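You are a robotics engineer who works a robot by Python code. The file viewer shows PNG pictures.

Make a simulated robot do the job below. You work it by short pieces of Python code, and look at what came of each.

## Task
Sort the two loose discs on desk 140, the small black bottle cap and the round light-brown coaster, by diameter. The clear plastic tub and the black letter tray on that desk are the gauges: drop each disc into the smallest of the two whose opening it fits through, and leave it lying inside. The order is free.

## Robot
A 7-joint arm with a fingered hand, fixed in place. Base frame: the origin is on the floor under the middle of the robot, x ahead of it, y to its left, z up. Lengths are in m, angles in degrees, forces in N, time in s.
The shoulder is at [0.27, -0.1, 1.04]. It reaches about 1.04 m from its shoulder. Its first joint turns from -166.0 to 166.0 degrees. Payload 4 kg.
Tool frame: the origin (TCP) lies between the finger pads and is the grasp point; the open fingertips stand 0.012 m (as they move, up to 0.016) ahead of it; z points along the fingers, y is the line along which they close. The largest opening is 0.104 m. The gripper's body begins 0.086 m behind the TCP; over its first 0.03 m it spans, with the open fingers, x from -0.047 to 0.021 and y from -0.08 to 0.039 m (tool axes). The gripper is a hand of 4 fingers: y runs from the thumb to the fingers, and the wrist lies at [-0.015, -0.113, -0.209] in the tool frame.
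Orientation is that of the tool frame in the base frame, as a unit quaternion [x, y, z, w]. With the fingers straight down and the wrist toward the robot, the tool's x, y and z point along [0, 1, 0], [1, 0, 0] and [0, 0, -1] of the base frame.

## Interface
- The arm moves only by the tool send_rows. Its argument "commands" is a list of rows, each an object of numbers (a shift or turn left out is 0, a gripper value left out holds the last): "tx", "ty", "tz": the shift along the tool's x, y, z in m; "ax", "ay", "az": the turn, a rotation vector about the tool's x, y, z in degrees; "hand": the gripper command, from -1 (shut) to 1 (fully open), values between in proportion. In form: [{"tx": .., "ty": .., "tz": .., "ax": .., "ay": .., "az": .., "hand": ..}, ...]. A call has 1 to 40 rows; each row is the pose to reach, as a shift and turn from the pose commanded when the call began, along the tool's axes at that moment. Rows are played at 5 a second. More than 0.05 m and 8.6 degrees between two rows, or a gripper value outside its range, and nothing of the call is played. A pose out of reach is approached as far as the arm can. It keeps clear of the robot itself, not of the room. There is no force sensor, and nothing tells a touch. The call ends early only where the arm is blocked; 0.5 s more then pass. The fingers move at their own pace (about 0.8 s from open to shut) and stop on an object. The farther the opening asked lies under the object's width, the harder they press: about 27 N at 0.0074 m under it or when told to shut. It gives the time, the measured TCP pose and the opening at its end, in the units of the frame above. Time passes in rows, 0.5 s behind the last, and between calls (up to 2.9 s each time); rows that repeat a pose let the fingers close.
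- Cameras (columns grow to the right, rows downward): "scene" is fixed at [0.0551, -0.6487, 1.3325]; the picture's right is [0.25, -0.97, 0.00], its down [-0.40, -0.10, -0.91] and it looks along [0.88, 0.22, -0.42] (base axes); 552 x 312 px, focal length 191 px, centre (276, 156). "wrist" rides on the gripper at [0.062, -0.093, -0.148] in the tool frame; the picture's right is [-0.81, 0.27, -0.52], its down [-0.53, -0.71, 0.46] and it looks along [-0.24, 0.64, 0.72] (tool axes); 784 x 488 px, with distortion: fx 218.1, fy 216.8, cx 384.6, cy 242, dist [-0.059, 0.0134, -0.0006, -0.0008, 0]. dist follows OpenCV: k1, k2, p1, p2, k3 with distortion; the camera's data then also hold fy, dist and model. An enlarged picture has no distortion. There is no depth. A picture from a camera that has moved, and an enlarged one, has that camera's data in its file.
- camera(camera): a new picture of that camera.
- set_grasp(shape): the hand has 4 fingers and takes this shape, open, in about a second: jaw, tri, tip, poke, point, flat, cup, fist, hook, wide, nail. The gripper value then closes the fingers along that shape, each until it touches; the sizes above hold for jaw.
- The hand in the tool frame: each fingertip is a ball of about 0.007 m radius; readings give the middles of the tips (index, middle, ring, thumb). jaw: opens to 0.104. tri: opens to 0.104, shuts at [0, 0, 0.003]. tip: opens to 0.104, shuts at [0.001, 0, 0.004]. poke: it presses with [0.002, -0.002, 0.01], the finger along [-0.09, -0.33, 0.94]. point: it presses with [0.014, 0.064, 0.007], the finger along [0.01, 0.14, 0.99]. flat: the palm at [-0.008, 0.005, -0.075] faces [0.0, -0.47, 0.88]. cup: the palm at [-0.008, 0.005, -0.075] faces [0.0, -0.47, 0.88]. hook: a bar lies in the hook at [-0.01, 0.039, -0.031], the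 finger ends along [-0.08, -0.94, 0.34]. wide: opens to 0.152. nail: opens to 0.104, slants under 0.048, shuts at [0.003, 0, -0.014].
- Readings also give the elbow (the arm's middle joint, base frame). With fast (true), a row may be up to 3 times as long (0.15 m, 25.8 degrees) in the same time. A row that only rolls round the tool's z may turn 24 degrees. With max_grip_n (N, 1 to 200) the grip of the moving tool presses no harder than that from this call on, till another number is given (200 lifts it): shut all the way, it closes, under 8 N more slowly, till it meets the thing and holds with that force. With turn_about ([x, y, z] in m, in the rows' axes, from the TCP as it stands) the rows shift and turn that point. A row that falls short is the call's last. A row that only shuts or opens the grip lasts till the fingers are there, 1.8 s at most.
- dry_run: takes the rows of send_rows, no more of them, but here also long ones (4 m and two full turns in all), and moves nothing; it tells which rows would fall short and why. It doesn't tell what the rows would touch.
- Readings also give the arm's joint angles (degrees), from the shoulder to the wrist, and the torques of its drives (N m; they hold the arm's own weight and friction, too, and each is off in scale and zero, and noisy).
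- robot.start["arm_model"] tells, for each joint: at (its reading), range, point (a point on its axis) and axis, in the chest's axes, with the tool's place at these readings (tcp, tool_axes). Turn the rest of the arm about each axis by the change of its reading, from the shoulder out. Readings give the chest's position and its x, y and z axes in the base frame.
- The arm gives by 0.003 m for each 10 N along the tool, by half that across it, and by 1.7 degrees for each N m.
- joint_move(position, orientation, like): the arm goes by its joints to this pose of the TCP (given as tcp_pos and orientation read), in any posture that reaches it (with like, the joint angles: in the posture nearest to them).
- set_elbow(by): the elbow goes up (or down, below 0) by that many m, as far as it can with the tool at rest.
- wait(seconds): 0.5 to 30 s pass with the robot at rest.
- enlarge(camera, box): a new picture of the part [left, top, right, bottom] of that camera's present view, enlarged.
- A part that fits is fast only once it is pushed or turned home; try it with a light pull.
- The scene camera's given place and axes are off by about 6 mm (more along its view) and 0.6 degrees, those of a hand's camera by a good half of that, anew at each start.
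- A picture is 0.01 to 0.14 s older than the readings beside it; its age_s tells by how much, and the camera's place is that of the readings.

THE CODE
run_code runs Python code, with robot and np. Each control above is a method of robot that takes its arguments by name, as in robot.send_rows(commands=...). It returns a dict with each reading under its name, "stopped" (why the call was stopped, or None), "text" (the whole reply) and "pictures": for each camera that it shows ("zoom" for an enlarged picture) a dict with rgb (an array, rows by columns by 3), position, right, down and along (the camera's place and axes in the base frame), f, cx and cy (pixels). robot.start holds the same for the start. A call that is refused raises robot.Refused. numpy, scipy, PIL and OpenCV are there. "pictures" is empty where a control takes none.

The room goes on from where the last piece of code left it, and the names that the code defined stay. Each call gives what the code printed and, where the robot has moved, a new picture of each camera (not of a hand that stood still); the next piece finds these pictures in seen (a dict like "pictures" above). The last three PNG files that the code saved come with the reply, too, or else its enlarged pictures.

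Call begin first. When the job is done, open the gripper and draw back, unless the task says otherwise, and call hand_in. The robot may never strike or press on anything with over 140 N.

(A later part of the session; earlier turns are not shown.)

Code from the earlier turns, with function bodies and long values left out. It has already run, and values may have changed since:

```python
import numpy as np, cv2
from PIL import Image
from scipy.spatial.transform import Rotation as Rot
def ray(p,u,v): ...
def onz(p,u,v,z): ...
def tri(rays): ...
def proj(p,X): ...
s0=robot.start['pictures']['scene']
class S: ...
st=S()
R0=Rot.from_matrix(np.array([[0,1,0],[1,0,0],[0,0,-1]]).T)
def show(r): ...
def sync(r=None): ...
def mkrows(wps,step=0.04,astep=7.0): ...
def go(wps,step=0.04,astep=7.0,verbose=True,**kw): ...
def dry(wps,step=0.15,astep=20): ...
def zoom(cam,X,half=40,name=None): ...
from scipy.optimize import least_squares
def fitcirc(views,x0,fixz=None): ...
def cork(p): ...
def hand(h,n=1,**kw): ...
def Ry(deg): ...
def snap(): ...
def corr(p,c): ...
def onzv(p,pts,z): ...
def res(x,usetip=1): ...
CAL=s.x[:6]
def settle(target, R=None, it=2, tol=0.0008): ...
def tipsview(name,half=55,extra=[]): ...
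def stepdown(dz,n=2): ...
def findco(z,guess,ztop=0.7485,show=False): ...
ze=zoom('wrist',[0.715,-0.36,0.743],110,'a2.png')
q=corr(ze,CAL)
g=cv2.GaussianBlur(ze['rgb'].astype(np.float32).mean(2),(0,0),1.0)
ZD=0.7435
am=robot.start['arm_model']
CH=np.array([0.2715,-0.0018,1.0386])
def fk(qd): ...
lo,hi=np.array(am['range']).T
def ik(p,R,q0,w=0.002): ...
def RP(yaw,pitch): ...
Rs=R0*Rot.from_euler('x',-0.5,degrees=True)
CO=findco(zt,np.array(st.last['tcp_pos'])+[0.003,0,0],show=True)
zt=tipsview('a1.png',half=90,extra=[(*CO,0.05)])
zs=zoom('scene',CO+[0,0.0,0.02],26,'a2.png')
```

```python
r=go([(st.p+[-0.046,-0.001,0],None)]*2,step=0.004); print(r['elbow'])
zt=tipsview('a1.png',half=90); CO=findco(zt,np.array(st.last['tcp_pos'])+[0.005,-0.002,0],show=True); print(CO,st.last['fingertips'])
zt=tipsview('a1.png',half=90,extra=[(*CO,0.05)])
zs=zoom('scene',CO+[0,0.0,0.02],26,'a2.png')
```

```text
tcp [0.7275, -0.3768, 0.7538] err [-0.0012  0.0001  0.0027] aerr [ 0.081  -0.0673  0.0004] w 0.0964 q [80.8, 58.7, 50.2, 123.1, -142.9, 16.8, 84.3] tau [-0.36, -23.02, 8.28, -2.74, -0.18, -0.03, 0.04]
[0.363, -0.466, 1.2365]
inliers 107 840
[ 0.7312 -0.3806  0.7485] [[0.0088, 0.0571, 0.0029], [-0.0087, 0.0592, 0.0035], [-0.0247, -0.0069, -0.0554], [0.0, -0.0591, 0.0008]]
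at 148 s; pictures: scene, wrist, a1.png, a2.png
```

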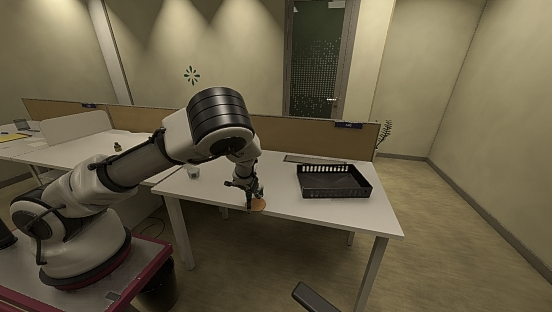

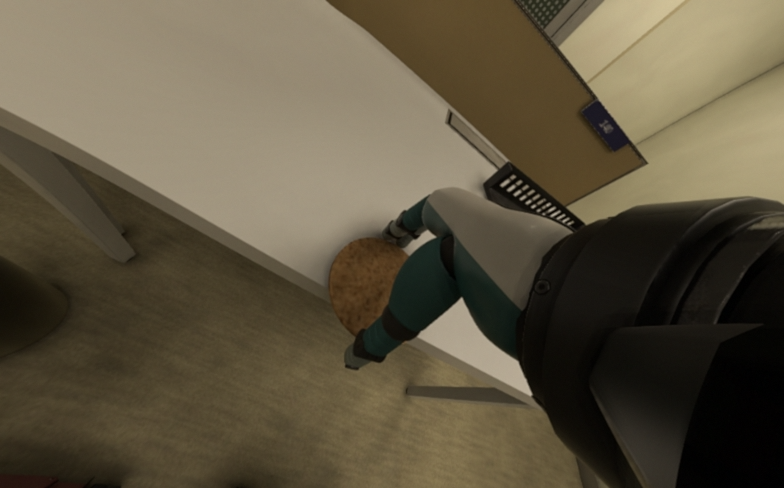

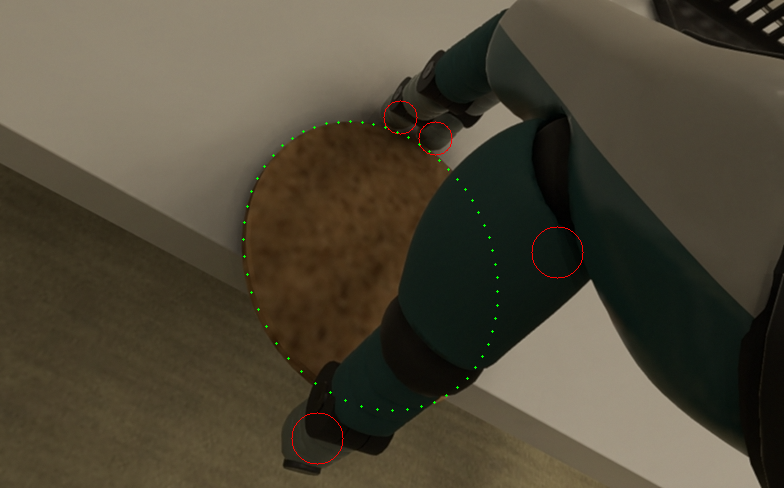

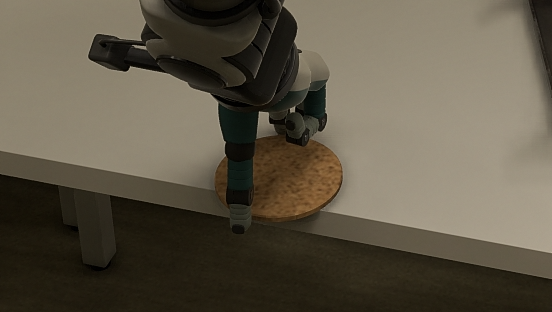

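```python
r=go([(st.p+[-0.007,0,0],None)]*2,step=0.0025)
r=go([(st.p+[0.002,0,0.003],None),(st.p+[0.002,0,0.03],None),(st.p+[0.002,0,0.06],None),([0.73,-0.45,0.85],R0),([0.73,-0.45,0.85],R0)],step=0.015)
r=robot.wait(seconds=0.5); st.last=r
zc=zoom('wrist',[0.724,-0.38,0.7485],70,'a1.png')
zs=zoom('scene',[0.724,-0.38,0.7485],26,'a2.png')
def cork2(p,guess,ztop=0.7485):
    # radial edge search on redness
    q=corr(p,CAL); im=cv2.GaussianBlur(p['rgb'].astype(np.float32),(0,0),1.2); red=(im[...,0]-im[...,1])/(im.sum(2)+1)
    pts=[]
    for a in np.linspace(0,2*np.pi,90,endpoint=False):
        rr=np.linspace(0.038,0.062,97); X=np.stack([guess[0]+rr*np.cos(a),guess[1]+rr*np.sin(a),ztop+0*rr],1)
        uv=proj(q,X).astype(np.float32)
        if uv.min()<1 or uv[:,0].max()>782 or uv[:,1].max()>486: continue
        v=cv2.remap(red,uv[None,:,0],uv[None,:,1],cv2.INTER_LINEAR)[0]
        d=v[:-4]-v[4:]; i=np.argmax(d)
        if d[i]>0.015: pts.append(X[i+2,:2])
    pts=np.array(pts)
    s=least_squares(lambda y:(np.hypot(*(pts-y[:2]).T)-y[2])*1000,np.r_[guess[:2],0.05],loss='cauchy',f_scale=0.4,x_scale=0.01)
    return s.x,len(pts)
print(cork2(zc,[0.724,-0.38]))
```

```text
tcp [0.7185, -0.378, 0.7539] err [-0.0032 -0.0011  0.0028] aerr [ 0.0803 -0.0673  0.1624] w 0.0964 q [82.0, 58.9, 50.6, 123.9, -143.5, 17.1, 84.0] tau [-0.65, -23.01, 7.84, -2.89, -0.22, -0.11, -0.03]
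tcp [0.7282, -0.4494, 0.8521] err [-0.0018  0.0006  0.0021] aerr [ 0.2431 -0.4052  0.1621] w 0.0964 q [74.5, 40.2, 35.6, 114.8, -131.6, -8.3, 82.3] tau [-0.75, -22.52, 5.18, -5.68, 0.2, -0.06, -0.03]
(array([ 0.7237, -0.3828,  0.05  ]), 90)
at 154 s; pictures: scene, wrist, a1.png, a2.png
```

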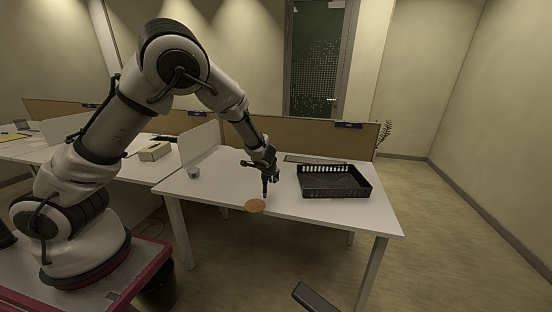

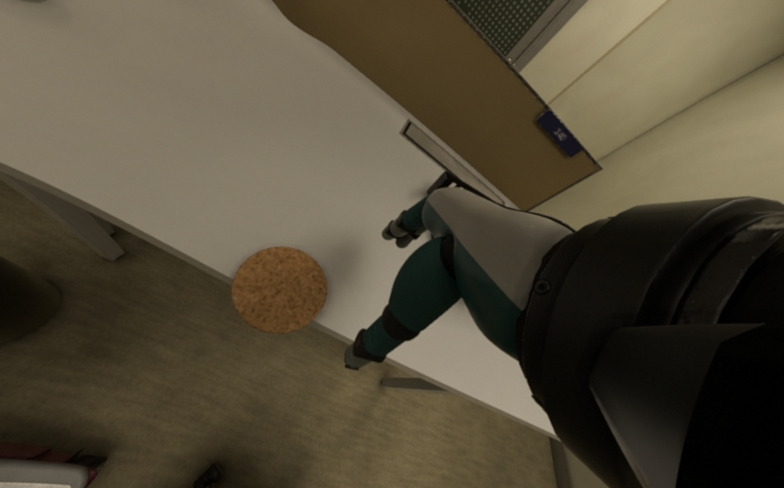

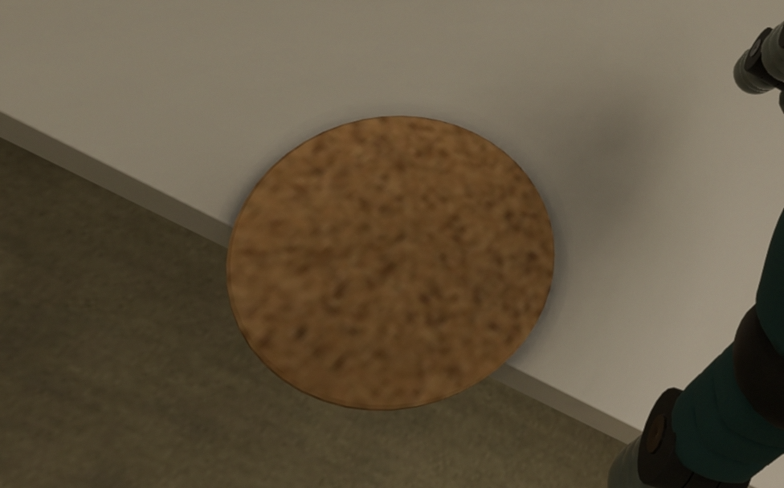

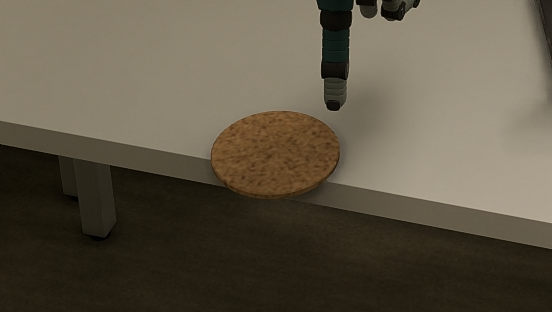

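```python
CO=np.array([0.7237,-0.3828,0.7485])
r=go([([0.76,-0.40,1.0],R0)]*2)
path=[([0.76,-0.38,0.98],RP(0,10)),([0.66,-0.383,0.90],RP(0,0)),([0.64,-0.383,0.746],RP(0,0)),([0.69,-0.383,0.746],RP(0,0)),([0.70,-0.383,0.86],RP(0,0)),([0.82,-0.48,0.89],RP(-20,15)),([0.95,-0.63,0.87],RP(-40,28)),([0.95,-0.63,0.795],RP(-40,28))]
for q0 in [[53,40,1,120,134,59,-10],[61,40,9,120,-45,-54,163],[27,40,-25,120,-46,-60,-160]]:
    qq=np.array(q0,float); print()
    for p,R in path:
        qq,e=ik(np.array(p),R,qq); print(qq.round(0),round(e,2),fk(qq)[2][[3,5]].round(2).tolist())
```

```text
tcp [0.7588, -0.3997, 1.0004] err [-0.0012  0.0003  0.0004] aerr [0.1621 0.1621 0.1621] w 0.0964 q [56.9, 20.2, 20.7, 111.5, -140.9, -24.9, 108.4] tau [-0.62, -18.93, 1.49, -8.61, 0.31, 0.1, -0.01]

[ 44.  19.   4. 130.  98.  26.  49.] 0.0 [[0.4, -0.22, 1.43], [0.57, -0.36, 1.13]]
[ 51.  31.  -6. 145. 120.  53.   7.] 0.0 [[0.42, -0.3, 1.38], [0.45, -0.37, 1.01]]
[ 52.  58.  -6. 139. 129.  67. -12.] 0.0 [[0.5, -0.41, 1.23], [0.43, -0.37, 0.86]]
[ 49.  57.  -3. 135. 134.  63.  -8.] 0.0 [[0.52, -0.39, 1.24], [0.48, -0.37, 0.86]]
[ 48.  38.  -2. 140. 128.  53.   3.] 0.0 [[0.46, -0.32, 1.35], [0.49, -0.37, 0.97]]
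[ 46.  36.  11. 115. 139.   9.  23.] 0.0 [[0.47, -0.3, 1.36], [0.66, -0.41, 1.05]]
[ 45.  61.  18.  61. 153. -37.  19.] 0.0 [[0.55, -0.37, 1.22], [0.86, -0.53, 1.07]]
[ 44.  66.  16.  60. 152. -32.  21.] 0.0 [[0.57, -0.37, 1.17], [0.86, -0.53, 0.99]]

[ 90.  31.  60. 130. -35.  -2. 172.] 0.0 [[0.3, -0.34, 1.39], [0.57, -0.37, 1.13]]
[ 97.  42.  47. 145. -41. -28. 156.] 0.0 [[0.26, -0.4, 1.34], [0.45, -0.37, 1.01]]
[ 89.  65.  29. 139. -41. -41. 138.] 0.0 [[0.3, -0.5, 1.19], [0.43, -0.37, 0.86]]
[ 83.  65.  31. 135. -35. -40. 139.] 0.0 [[0.34, -0.49, 1.19], [0.48, -0.37, 0.86]]
[ 88.  49.  42. 140. -32. -31. 148.] 0.0 [[0.31, -0.44, 1.3], [0.49, -0.37, 0.97]]
[ 54.  37.  21. 115.  -5.  -7. 163.] 0.0 [[0.45, -0.33, 1.35], [0.66, -0.41, 1.05]]
[ 28.  60. -17.  61.  21.  36. 172.] 0.0 [[0.61, -0.29, 1.22], [0.86, -0.53, 1.07]]
[ 29.  66. -16.  60.  22.  31. 171.] 0.0 [[0.62, -0.31, 1.18], [0.86, -0.53, 0.99]]

[  17.   21.  -27.  130.  -81.  -36. -129.] 0.0 [[0.44, -0.17, 1.42], [0.57, -0.37, 1.13]]
[  29.   35.  -30.  145.  -62.  -65. -165.] 0.0 [[0.5, -0.25, 1.37], [0.45, -0.37, 1.01]]
[  24.   68.  -34.  139.  -47.  -90. -172.] 0.0 [[0.63, -0.29, 1.17], [0.43, -0.37, 0.86]]
[  20.   65.  -32.  135.  -44.  -84. -167.] 0.0 [[0.64, -0.26, 1.19], [0.48, -0.37, 0.86]]
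[  15.   47.  -40.  140.  -54.  -74. -159.] 0.0 [[0.58, -0.21, 1.3], [0.49, -0.37, 0.97]]
[   7.   43.  -41.  115.  -69.  -34. -112.] 0.0 [[0.58, -0.16, 1.33], [0.66, -0.41, 1.05]]
[  11.   75.  -65.   61. -104.  -55.  -30.] 0.0 [[0.67, -0.21, 1.14], [0.86, -0.53, 1.07]]
[  12.   80.  -62.   60. -100.  -49.  -32.] 0.0 [[0.67, -0.22, 1.1], [0.86, -0.53, 0.99]]
at 158 s; pictures: scene, wrist
```

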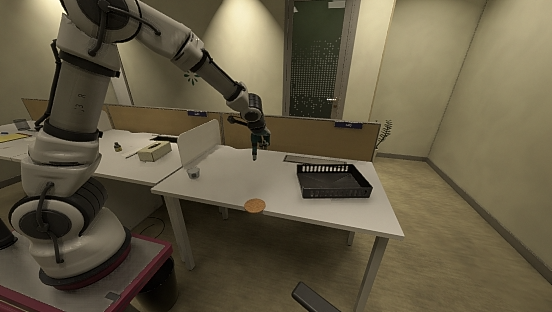

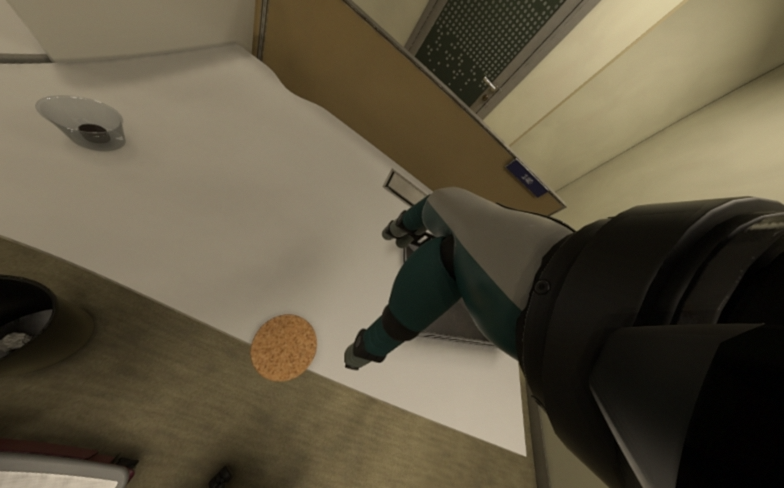

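```python
Rn=RP(0,10); pn=np.array([0.77,-0.38,1.0])
r=robot.joint_move(position=pn.tolist(),orientation=Rn.as_quat().tolist(),like=[44,19,4,128,98,26,49]); st.last=r
print(r['text']); st.p=pn; st.R=Rn
r=hand(-0.2,3); print(r['width'],r['fingertips'],r['tcp_pos'])
dry(path[1:])
```

```text
time: 165.1
tcp_pos: [0.7701, -0.3793, 1.0004]
orientation: [-0.541, 0.541, -0.455, 0.455]
width: 0.0964
shape: tri
fingertips: [[0.0088, 0.0571, 0.0029], [-0.0087, 0.0592, 0.0035], [-0.0247, -0.0069, -0.0554], [0.0, -0.0591, 0.0008]]
joint angles: [46.4, 16.7, 7.0, 128.4, 90.8, 24.2, 56.7]
joint torques: [-0.13, -17.43, 0.81, -6.98, 0.23, 0.45, -0.09]
elbow: [0.3837, -0.2141, 1.4349]
chest position: [0.271, -0.0018, 1.0382]
chest axes: [[1.0, 0.0, -0.0016], [0.0, 1.0, 0.0014], [0.0016, -0.0014, 1.0]]
0.0409 [[0.009, 0.028, 0.0035], [-0.009, 0.0284, 0.0043], [-0.0247, -0.0069, -0.0556], [0.0005, -0.0281, 0.0028]] [0.77, -0.3794, 1.0004]
every row is in reach
fingertips at the last pose, as now bent (base frame): [[0.937, -0.631, 0.768], [0.948, -0.617, 0.768], [0.931, -0.582, 0.827], [0.962, -0.64, 0.818]]
at 167 s; pictures: scene, wrist
```

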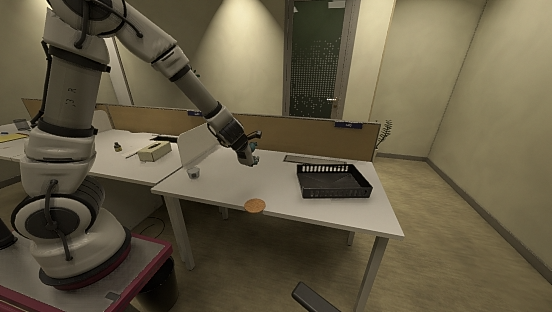

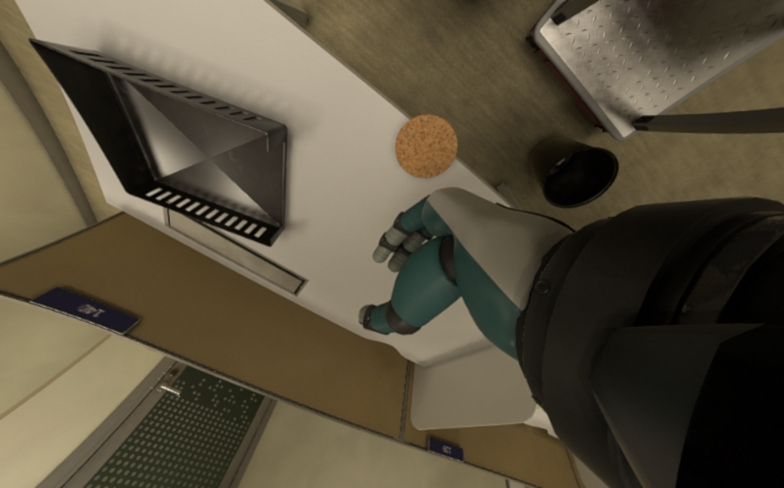

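```python
RH=RP(0,0)
r=go([([0.68,-0.383,0.90],RH),([0.635,-0.383,0.82],RH),([0.635,-0.383,0.775],RH),([0.635,-0.383,0.775],RH)],step=0.03); print(r['elbow'])
zt=tipsview('a1.png',half=110,extra=[(*CO,0.05)])
zs=zoom('scene',[0.68,-0.38,0.7485],30,'a2.png')
```

```text
tcp [0.6337, -0.3854, 0.7734] err [-0.0013 -0.0024 -0.0016] aerr [ 0.0573 -0.0573 -0.1718] w 0.0411 q [55.1, 53.1, -5.3, 141.4, 127.0, 64.9, -11.0] tau [-0.34, -23.15, 0.23, 0.4, -0.18, 0.87, 0.01]
[0.4754, -0.3989, 1.2605]
at 170 s; pictures: scene, wrist, a1.png, a2.png
```

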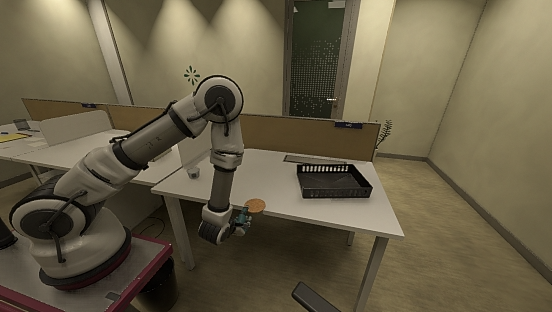

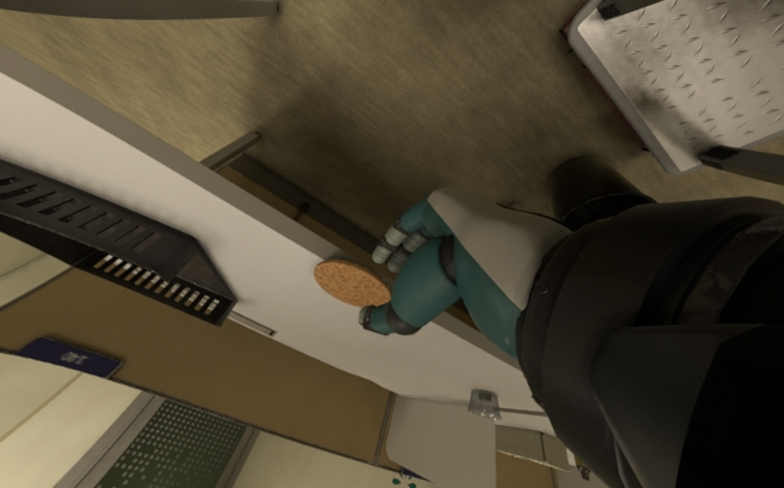

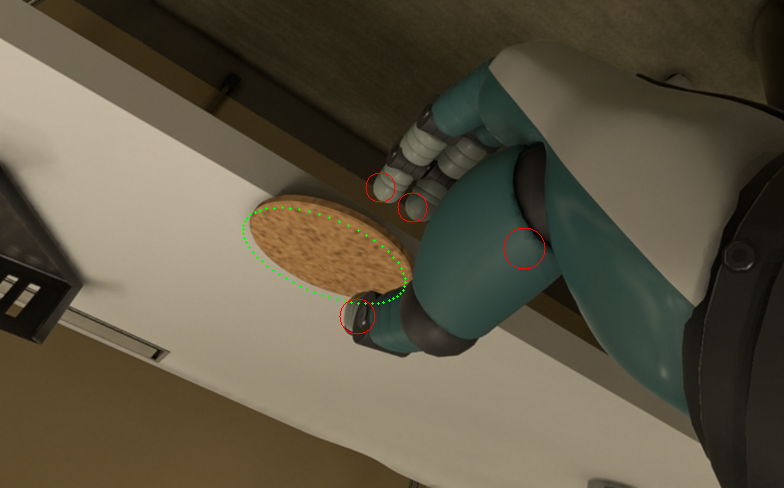

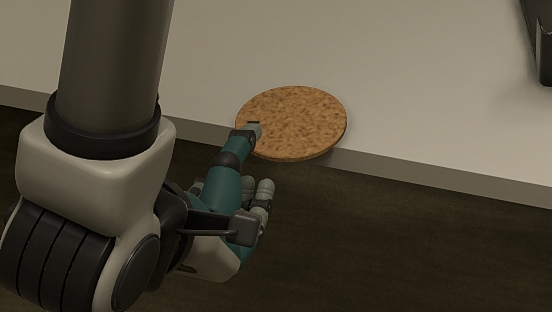

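```python
pv=[]
def grab():
    r=robot.wait(seconds=0.5); st.last=r
    z=zoom('wrist',CO,48); pv.append(z); return z
grab()
go([([0.66,-0.35,0.83],RH)]*2,step=0.03); grab()
go([([0.64,-0.34,0.79],RH),([0.645,-0.345,0.748],RH),([0.645,-0.345,0.748],RH)],step=0.02); grab()
def sil(q,c,th=0.005,r=0.05):
    a=np.linspace(0,2*np.pi,120,endpoint=False)
    P=np.vstack([np.stack([c[0]+rr*np.cos(a),c[1]+rr*np.sin(a),zz+0*a],1) for rr,zz in [(r-0.001,c[2]),(r,c[2]-0.001),(r,c[2]-th)]])
    return cv2.convexHull(proj(q,P).astype(np.float32))
def cmask(p):
    im=cv2.GaussianBlur(p['rgb'].astype(np.float32),(0,0),1.0); red=(im[...,0]-im[...,1])/(im.sum(2)+1)
    m=((red>0.095)&(im[...,0]>25)).astype(np.uint8); m=cv2.morphologyEx(m,cv2.MORPH_OPEN,np.ones((3,3)))
    cs,_=cv2.findContours(m,cv2.RETR_EXTERNAL,cv2.CHAIN_APPROX_NONE); return max(cs,key=cv2.contourArea)[::6,0]
def fitsil(pvs,c0):
    cs=[cmask(p) for p in pvs]; qs=[corr(p,CAL) for p in pvs]
    def f(c):
        out=[]
        for q,pts in zip(qs,cs):
            h=sil(q,c); out+=[cv2.pointPolygonTest(h,(float(u),float(v)),True) for u,v in pts]
        return np.array(out)
    s=least_squares(f,c0,loss='soft_l1',f_scale=3,x_scale=0.01,diff_step=2e-4)
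    s=least_squares(f,s.x,loss='cauchy',f_scale=1.5,x_scale=0.01,diff_step=2e-4)
    return s.x,np.median(np.abs(s.fun))
for p in pv: print(fitsil([p],CO))
C2,e=fitsil(pv,CO); print(C2,e)
ims=[]
for p in pv:
    im=p['rgb'].copy(); cv2.polylines(im,[sil(corr(p,CAL),C2).astype(np.int32)],True,(0,255,0),1); ims.append(im)
Image.fromarray(np.vstack(ims)).save('a1.png')
```

```text
tcp [0.6597, -0.3503, 0.8274] err [-0.0003 -0.0003 -0.0026] aerr [ 0.1146  0.     -0.3438] w 0.0411 q [50.1, 43.6, -2.7, 146.5, 132.0, 61.0, -7.6] tau [0.17, -20.92, -0.03, -0.63, -0.11, 0.88, -0.01]
tcp [0.6423, -0.3479, 0.7468] err [-0.0027 -0.0029 -0.0012] aerr [ 0.2292 -0.1146 -0.1146] w 0.0411 q [51.4, 58.6, -3.3, 142.9, 134.4, 69.4, -16.3] tau [-0.36, -23.22, 0.17, 1.12, -0.14, 0.86, -0.02]
(array([ 0.7213, -0.3818,  0.745 ]), np.float64(0.49586234910875654))
(array([ 0.721 , -0.3833,  0.7438]), np.float64(0.39325674181355086))
(array([ 0.7202, -0.382 ,  0.7452]), np.float64(0.5387975055347861))
[ 0.7196 -0.3824  0.7456] 1.4813099855192475
at 174 s; pictures: scene, wrist, a1.png
```

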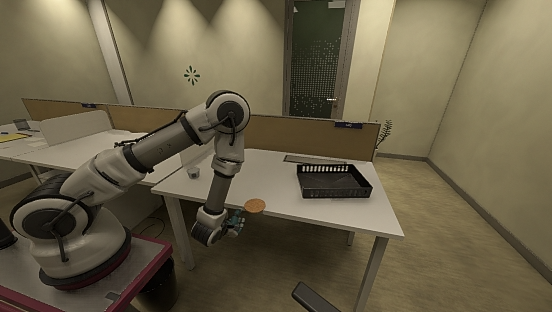

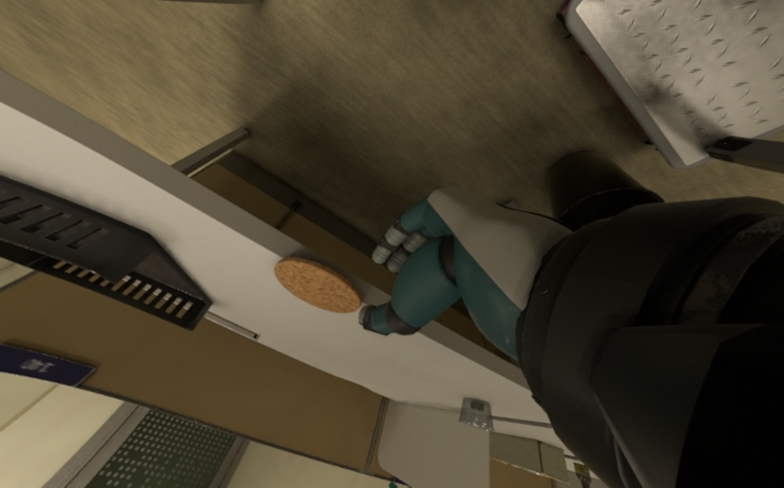

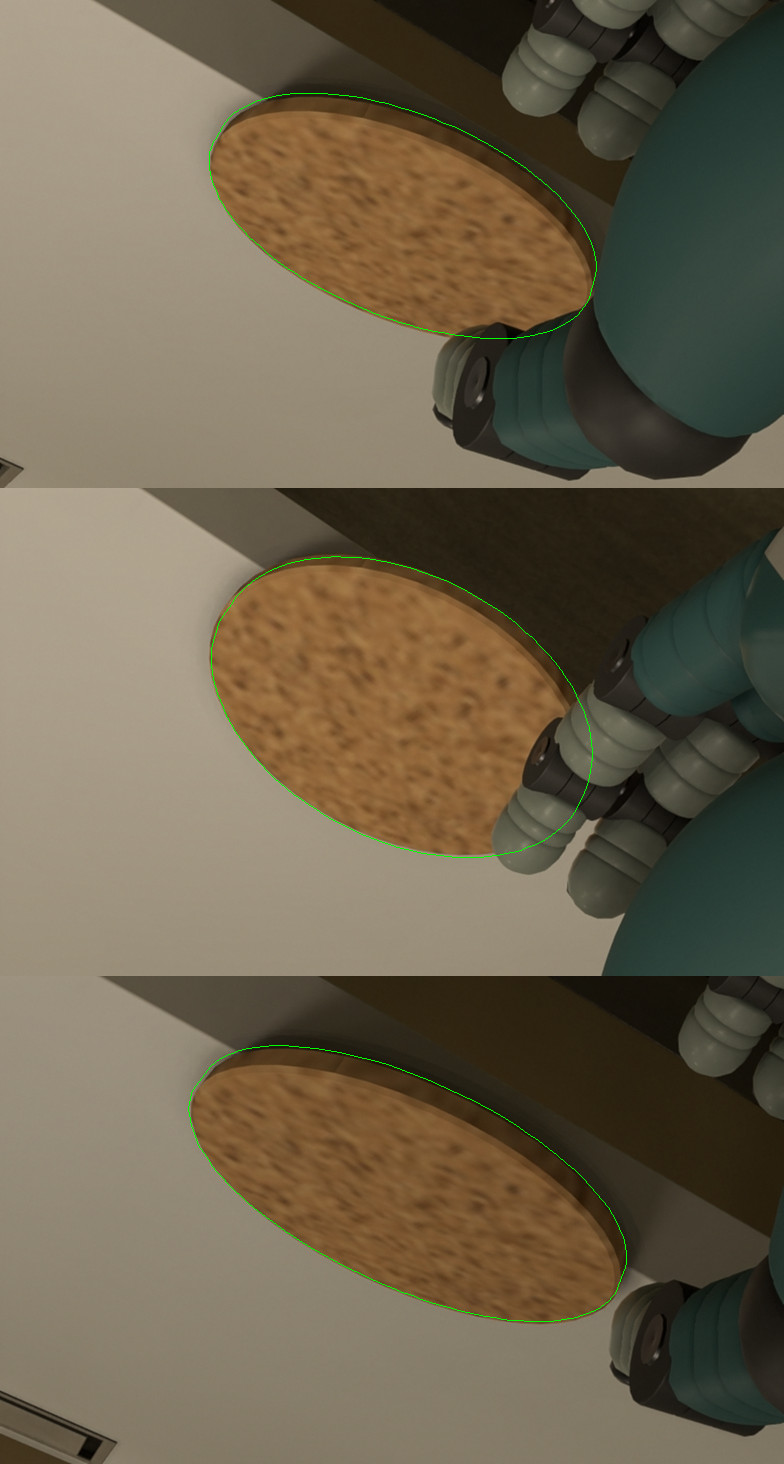

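```python
C2=np.array([0.7205,-0.3823,0.745])
go([([0.645,-0.3805,0.745],RH)]*2,step=0.015)
go([([0.685,-0.3805,0.745],RH)]*2,step=0.008)
settle([0.684,-0.3823,0.7435],it=1)
r=hand(-0.62,3); print(r['width'],r['fingertips'],r['tcp_pos'])
zt=tipsview('a1.png',half=60,extra=[(*C2,0.05)])
zs=zoom('scene',[0.69,-0.38,0.7485],26,'a2.png')
```

```text
tcp [0.6454, -0.3812, 0.7441] err [ 0.0004 -0.0007 -0.0009] aerr [ 0.1718 -0.0573 -0.0573] w 0.0411 q [53.3, 58.1, -4.9, 138.7, 129.9, 66.5, -12.4] tau [-0.93, -23.54, 0.27, 0.62, -0.06, 0.84, -0.02]
tcp [0.6856, -0.38, 0.7451] err [0.0006 0.0005 0.0001] aerr [ 0.1146  0.     -0.1146] w 0.0411 q [50.4, 57.3, -1.9, 135.5, 133.9, 62.8, -10.1] tau [0.09, -24.4, -0.07, 0.2, -0.2, 0.95, -0.03]
at [0.6821, -0.3834, 0.7444] cmd [ 0.6834 -0.3828  0.7434]
0.0192 [[0.0087, 0.0169, 0.0046], [-0.0092, 0.0177, 0.0036], [-0.0247, -0.0069, -0.0556], [-0.0003, -0.0178, 0.0032]] [0.6824, -0.3836, 0.7443]
at 179 s; pictures: scene, wrist, a1.png, a2.png
```

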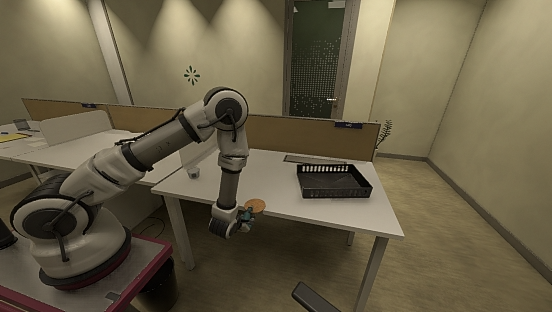

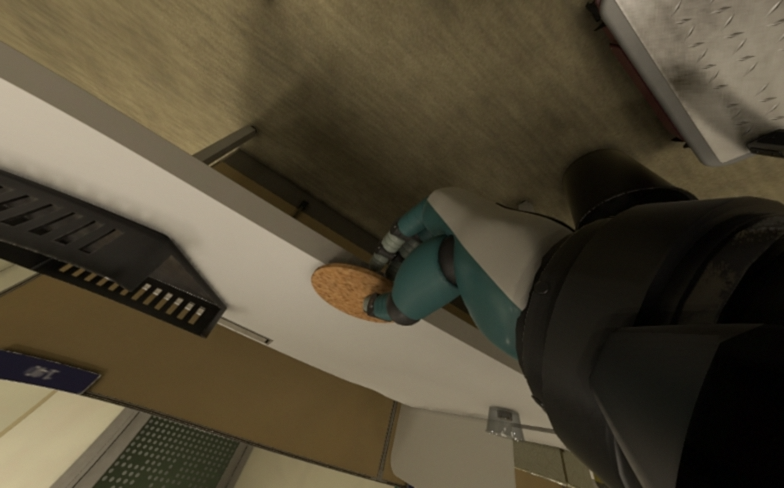

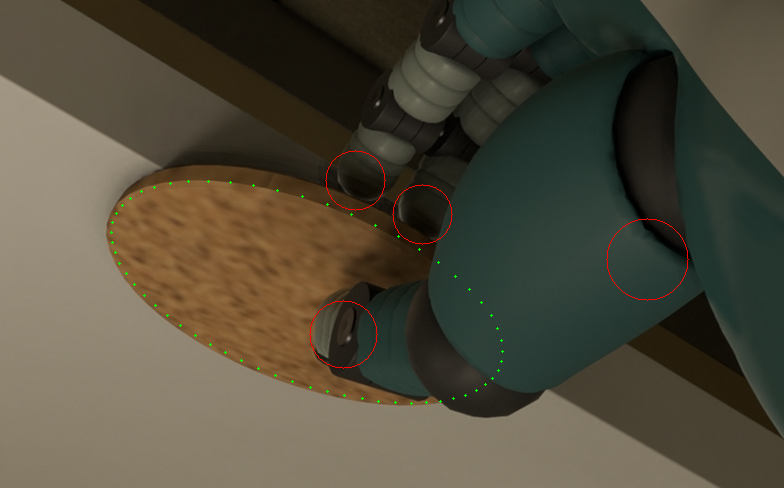

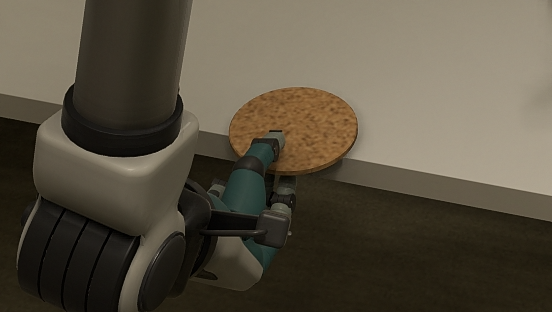

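```python
go([(st.p+[0.003,0.0005,-0.0003],None)]*2)
r=hand(-0.8,2,max_grip_n=7); print(r['width'],r['fingertips'],r['tcp_pos'])
r=hand(-1,4,max_grip_n=7); print(r['width'],r['fingertips'],r['tcp_pos'],r['joint torques'])
r=hand(-1,3,max_grip_n=14); print(r['width'],r['fingertips'],r['tcp_pos'],r['joint torques'])
zt=tipsview('a1.png',half=60,extra=[(*C2,0.05)])
zs=zoom('scene',[0.69,-0.38,0.7485],26,'a2.png')
```

```text
tcp [0.6858, -0.3822, 0.7428] err [-0.0006  0.0001 -0.0003] aerr [ 0.1146  0.     -0.1146] w 0.0191 q [50.4, 57.6, -1.9, 135.2, 133.8, 62.8, -10.0] tau [-0.29, -24.46, 0.65, 0.02, -0.07, 0.88, -0.06]
0.0109 [[0.0079, 0.011, 0.0033], [-0.0088, 0.0122, 0.0023], [-0.0254, -0.0052, -0.0651], [0.0006, -0.007, 0.0009]] [0.6855, -0.3822, 0.743]
0.0099 [[0.0086, 0.0112, 0.0043], [-0.0085, 0.0106, 0.0028], [-0.0245, -0.0039, -0.066], [0.0006, -0.007, 0.0009]] [0.6857, -0.3822, 0.743] [-0.45, -24.14, 0.5, -0.32, -0.06, 0.91, -0.06]
0.009 [[0.0081, 0.0105, 0.0028], [-0.0091, 0.01, 0.0038], [-0.0245, -0.0039, -0.066], [0.0013, -0.0059, 0.0017]] [0.6857, -0.3822, 0.743] [-0.44, -23.3, 0.45, -0.14, -0.14, 0.83, -0.06]
at 183 s; pictures: scene, wrist, a1.png, a2.png
```

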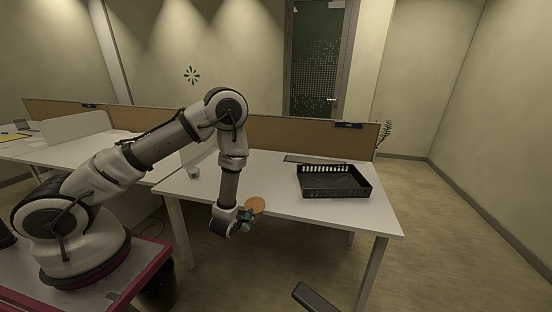

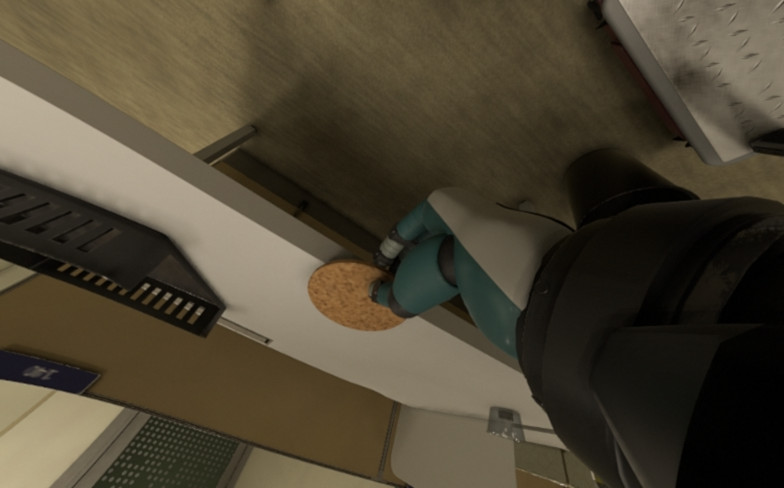

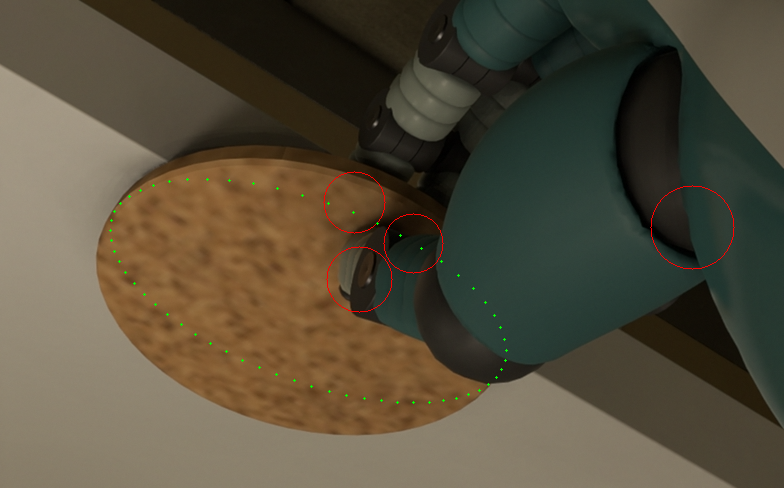

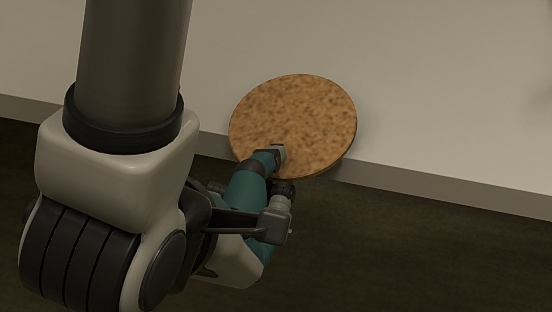

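```python
r=go([(st.p+[0,0,0.02],None)]*2,step=0.005); print(r['width'],r['fingertips'])
za=tipsview('a1.png',half=60)
r=robot.wait(seconds=1.5); st.last=r; print(r['width'],r['fingertips'])
zb=tipsview('a3.png',half=60)
zs=zoom('scene',[0.69,-0.38,0.765],26,'a2.png')
```

```text
tcp [0.6863, -0.382, 0.7621] err [-0.0001  0.0003 -0.001 ] aerr [ 0.2292 -0.     -0.2292] w 0.009 q [50.4, 54.2, -2.0, 136.7, 132.9, 61.5, -8.4] tau [-0.09, -23.66, 0.3, -1.0, -0.09, 0.95, -0.01]
0.009 [[0.0091, 0.0095, 0.0036], [-0.0091, 0.01, 0.0038], [-0.0245, -0.0039, -0.066], [0.0013, -0.0059, 0.0017]]
0.009 [[0.0091, 0.0095, 0.0036], [-0.0091, 0.01, 0.0038], [-0.0245, -0.0039, -0.066], [0.0013, -0.0059, 0.0017]]
at 186 s; pictures: scene, wrist, a1.png, a3.png, a2.png
```

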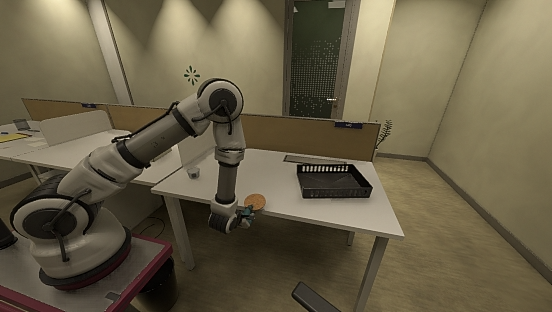

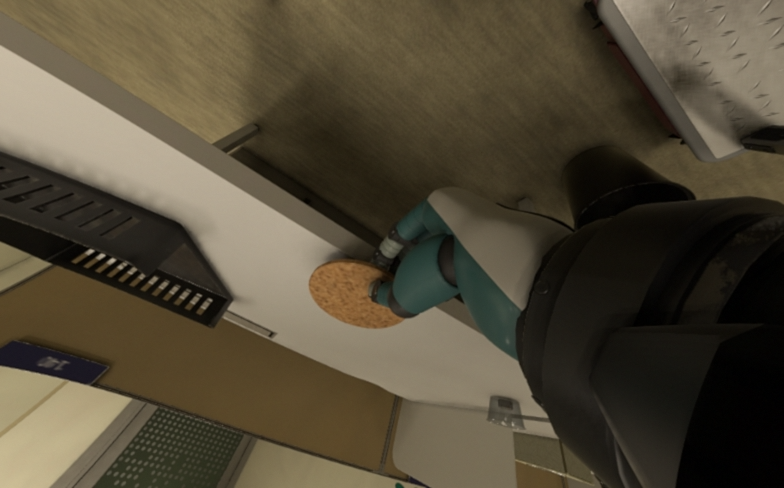

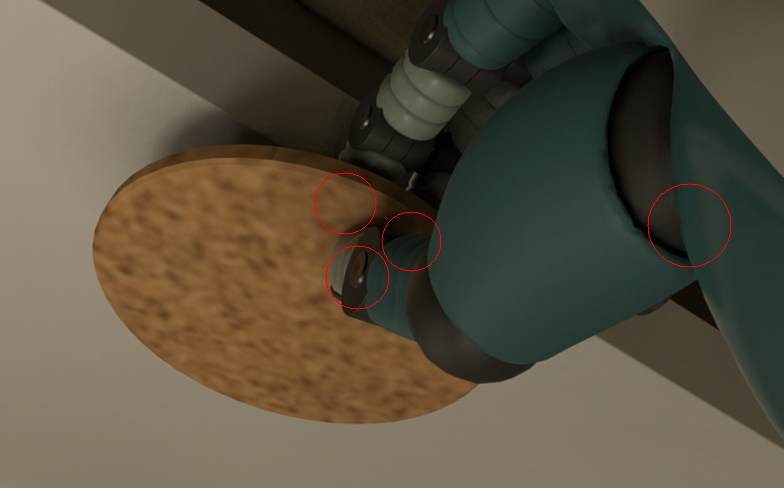

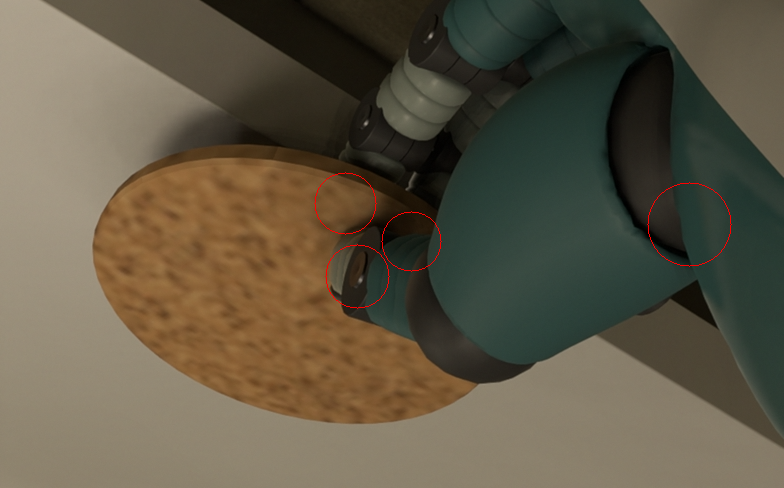

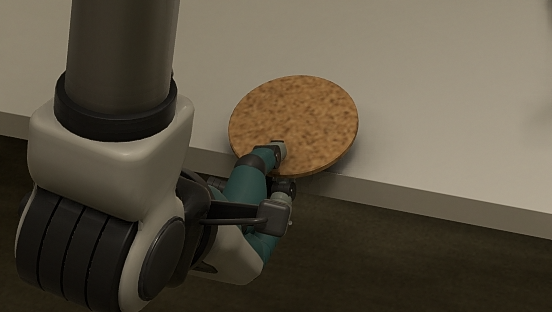

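```python
RT=RP(-45,36); PT=np.array([0.972,-0.648,0.87])
wp=[([0.69,-0.383,0.84],RH),([0.74,-0.40,0.87],RP(-5,8)),([0.85,-0.49,0.885],RP(-25,20)),(PT,RT)]
dry(wp+[([0.972,-0.648,0.785],RT)])
r=go(wp[:2],step=0.012,astep=3); print(r['width'])
r=go(wp[2:]+[wp[-1]],step=0.015,astep=3); print(r['width'],r['elbow'],r['fingertips'])
zt=tipsview('a1.png',half=110)
zs=zoom('scene',[0.98,-0.66,0.81],30,'a2.png')
```

```text
every row is in reach
fingertips at the last pose, as now bent (base frame): [[0.963, -0.652, 0.775], [0.976, -0.639, 0.775], [0.954, -0.594, 0.827], [0.974, -0.652, 0.789]]
tcp [0.7396, -0.4, 0.871] err [-0.0004  0.      0.001 ] aerr [ 0.1596  0.201  -0.2385] w 0.0089 q [45.3, 33.0, 1.9, 134.5, 132.2, 35.1, 12.1] tau [0.21, -20.73, 0.44, -3.89, 0.04, 0.8, -0.12]
0.0089
tcp [0.9723, -0.648, 0.8682] err [ 0.0003  0.     -0.0018] aerr [ 0.1452  0.1428 -0.0362] w 0.0084 q [44.2, 73.4, 32.5, 32.9, 142.5, -62.5, 20.0] tau [-0.56, -35.82, 3.45, -8.58, -0.17, 0.28, -0.03]
0.0084 [0.5819, -0.3766, 1.1319] [[0.008, 0.0107, 0.0034], [-0.0091, 0.01, 0.0038], [-0.0245, -0.0039, -0.066], [0.0023, -0.0063, 0.0005]]
at 194 s; pictures: scene, wrist, a1.png, a2.png
```

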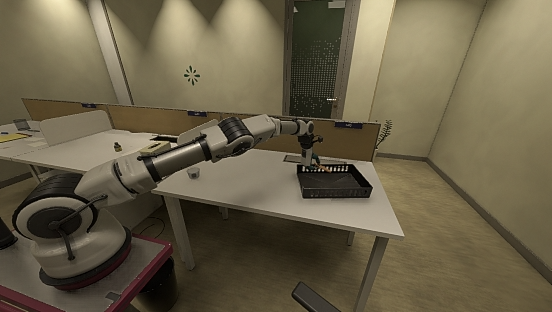

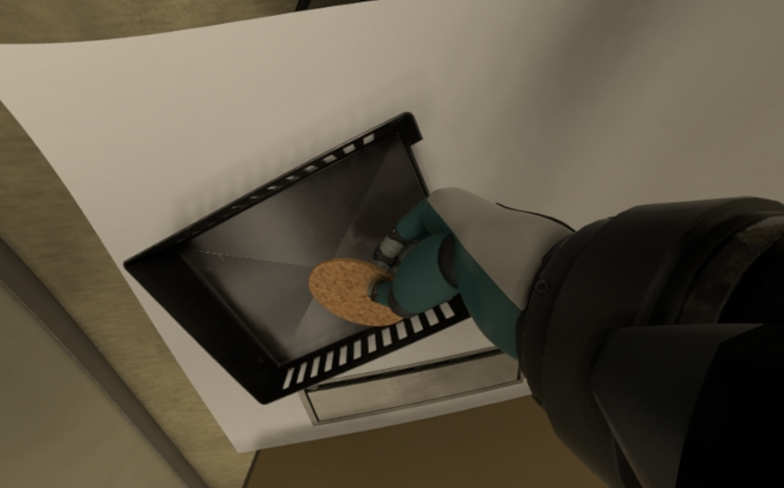

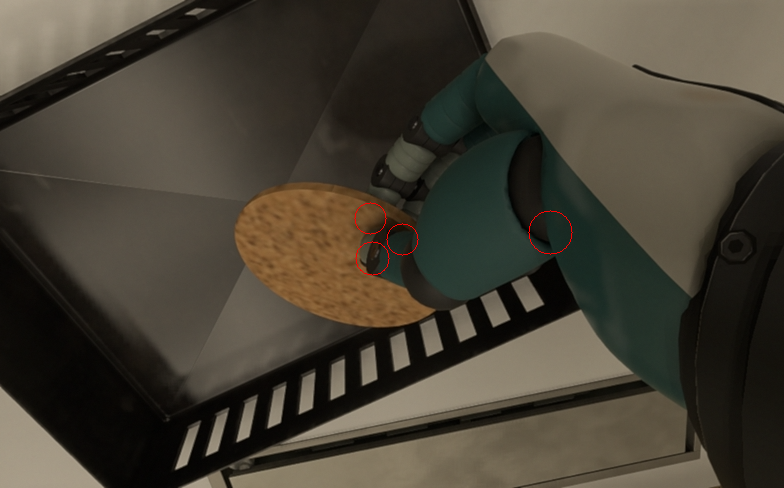

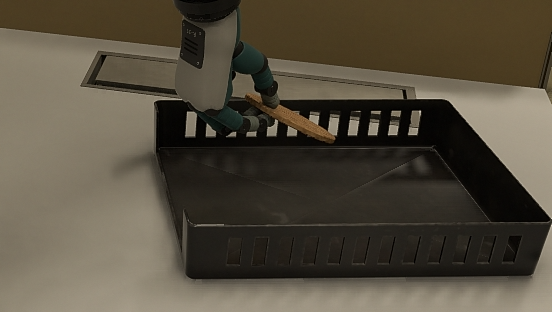

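```python
z=zoom('wrist',np.array(st.last['tcp_pos'])+RT.apply([0,0,0.035]),55); q=corr(z,CAL); pts=cmask(z)
Rt=Rot.from_quat(st.last['orientation']); pt=np.array(st.last['tcp_pos'])
def disc(x):
    a=np.linspace(0,2*np.pi,120,endpoint=False); Rr=Rt*Rot.from_rotvec([x[3],0,x[4]])
    P=np.vstack([np.stack([rr*np.cos(a),yy+0*a,rr*np.sin(a)],1) for rr,yy in [(0.049,-0.0025),(0.05,-0.0015),(0.05,0.0025)]])
    return pt+Rt.apply(x[:3]-0.1)+Rr.apply(P)
def f(x):
    x=x.copy(); x[3:]-=1
    h=cv2.convexHull(proj(q,disc(x)).astype(np.float32)); return np.array([cv2.pointPolygonTest(h,(float(u),float(v)),True) for u,v in pts])
s=least_squares(f,np.array([0.1,0.095,0.135,1.2,1.0]),loss='cauchy',f_scale=3,x_scale=[.01,.01,.01,.1,.1],diff_step=1e-3)
s=least_squares(f,s.x,loss='cauchy',f_scale=1,x_scale=[.01,.01,.01,.1,.1],diff_step=1e-3)
x=s.x.copy(); x[3:]-=1; D=disc(x); print(x[:3]-0.1,np.degrees(x[3:]),np.median(abs(s.fun)),'lowest below tcp',pt[2]-D[:,2].min())
wq=corr(seen['wrist'],CAL); print('floor corners',[onz(wq,u,v,0.748) for u,v in [(403,141),(185,249),(280,366)]])
r=go([([0.972,-0.648,0.805],RT)]*2,step=0.012); print(r['elbow'])
zt=tipsview('a1.png',half=110)
zs=zoom('scene',[0.98,-0.66,0.79],26,'a2.png')
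```

```text
[ 0.0036 -0.0002  0.033 ] [7.2955 1.0783] 0.5282606058693808 lowest below tcp 0.04575655352198038
floor corners [array([ 0.8491, -0.5885,  0.748 ]), array([ 0.9319, -0.8947,  0.748 ]), array([ 1.1557, -0.839 ,  0.748 ])]
tcp [0.972, -0.6469, 0.8063] err [0.     0.0011 0.0013] aerr [ 0.0508  0.1037 -0.0561] w 0.0084 q [44.3, 77.4, 32.1, 34.1, 140.8, -57.5, 21.4] tau [0.17, -35.18, 3.42, -7.97, -0.11, 0.26, -0.04]
[0.5886, -0.3767, 1.1007]
at 196 s; pictures: scene, wrist, a1.png, a2.png
```

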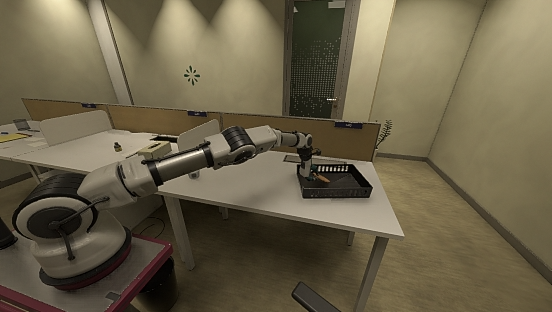

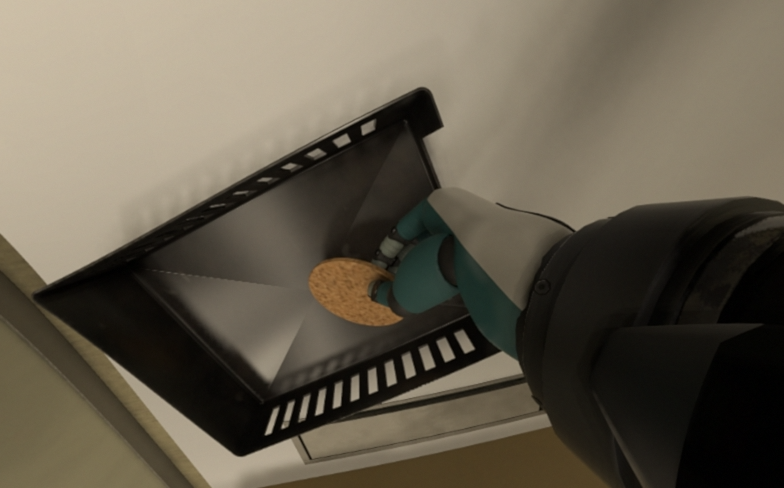

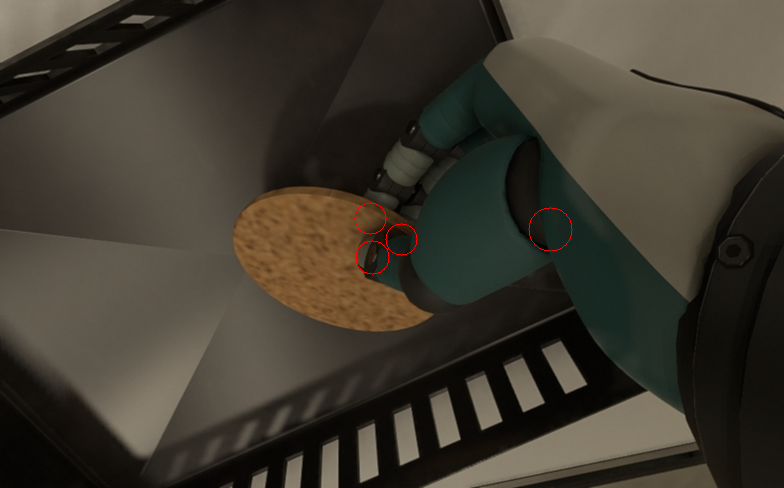

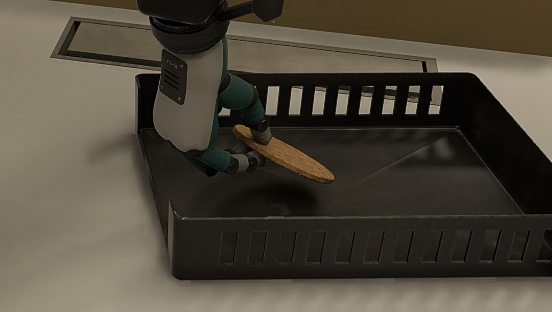

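```python
r=go([([0.972,-0.648,0.7935],RT)]*2,step=0.004)
zs=zoom('scene',[0.98,-0.66,0.79],26,'a1.png')
r=robot.send_rows(commands=[{'hand':h} for h in [-0.8,-0.7,-0.6,-0.5,-0.4,-0.4]]); st.last=r; print(r['width'],r['fingertips'])
zt=tipsview('a3.png',half=110)
zs=zoom('scene',[0.98,-0.66,0.79],26,'a2.png')
```

```text
tcp [0.9727, -0.647, 0.7955] err [0.0007 0.001  0.002 ] aerr [ 0.0508  0.1037 -0.0561] w 0.0083 q [44.3, 78.4, 32.1, 33.8, 140.5, -56.9, 21.4] tau [-0.31, -36.08, 3.32, -8.06, -0.19, 0.36, -0.09]
0.029 [[0.0087, 0.023, 0.0033], [-0.0093, 0.0235, 0.0037], [-0.0244, -0.0071, -0.0561], [-0.0004, -0.0241, 0.0038]]
at 200 s; pictures: scene, wrist, a1.png, a3.png, a2.png
```

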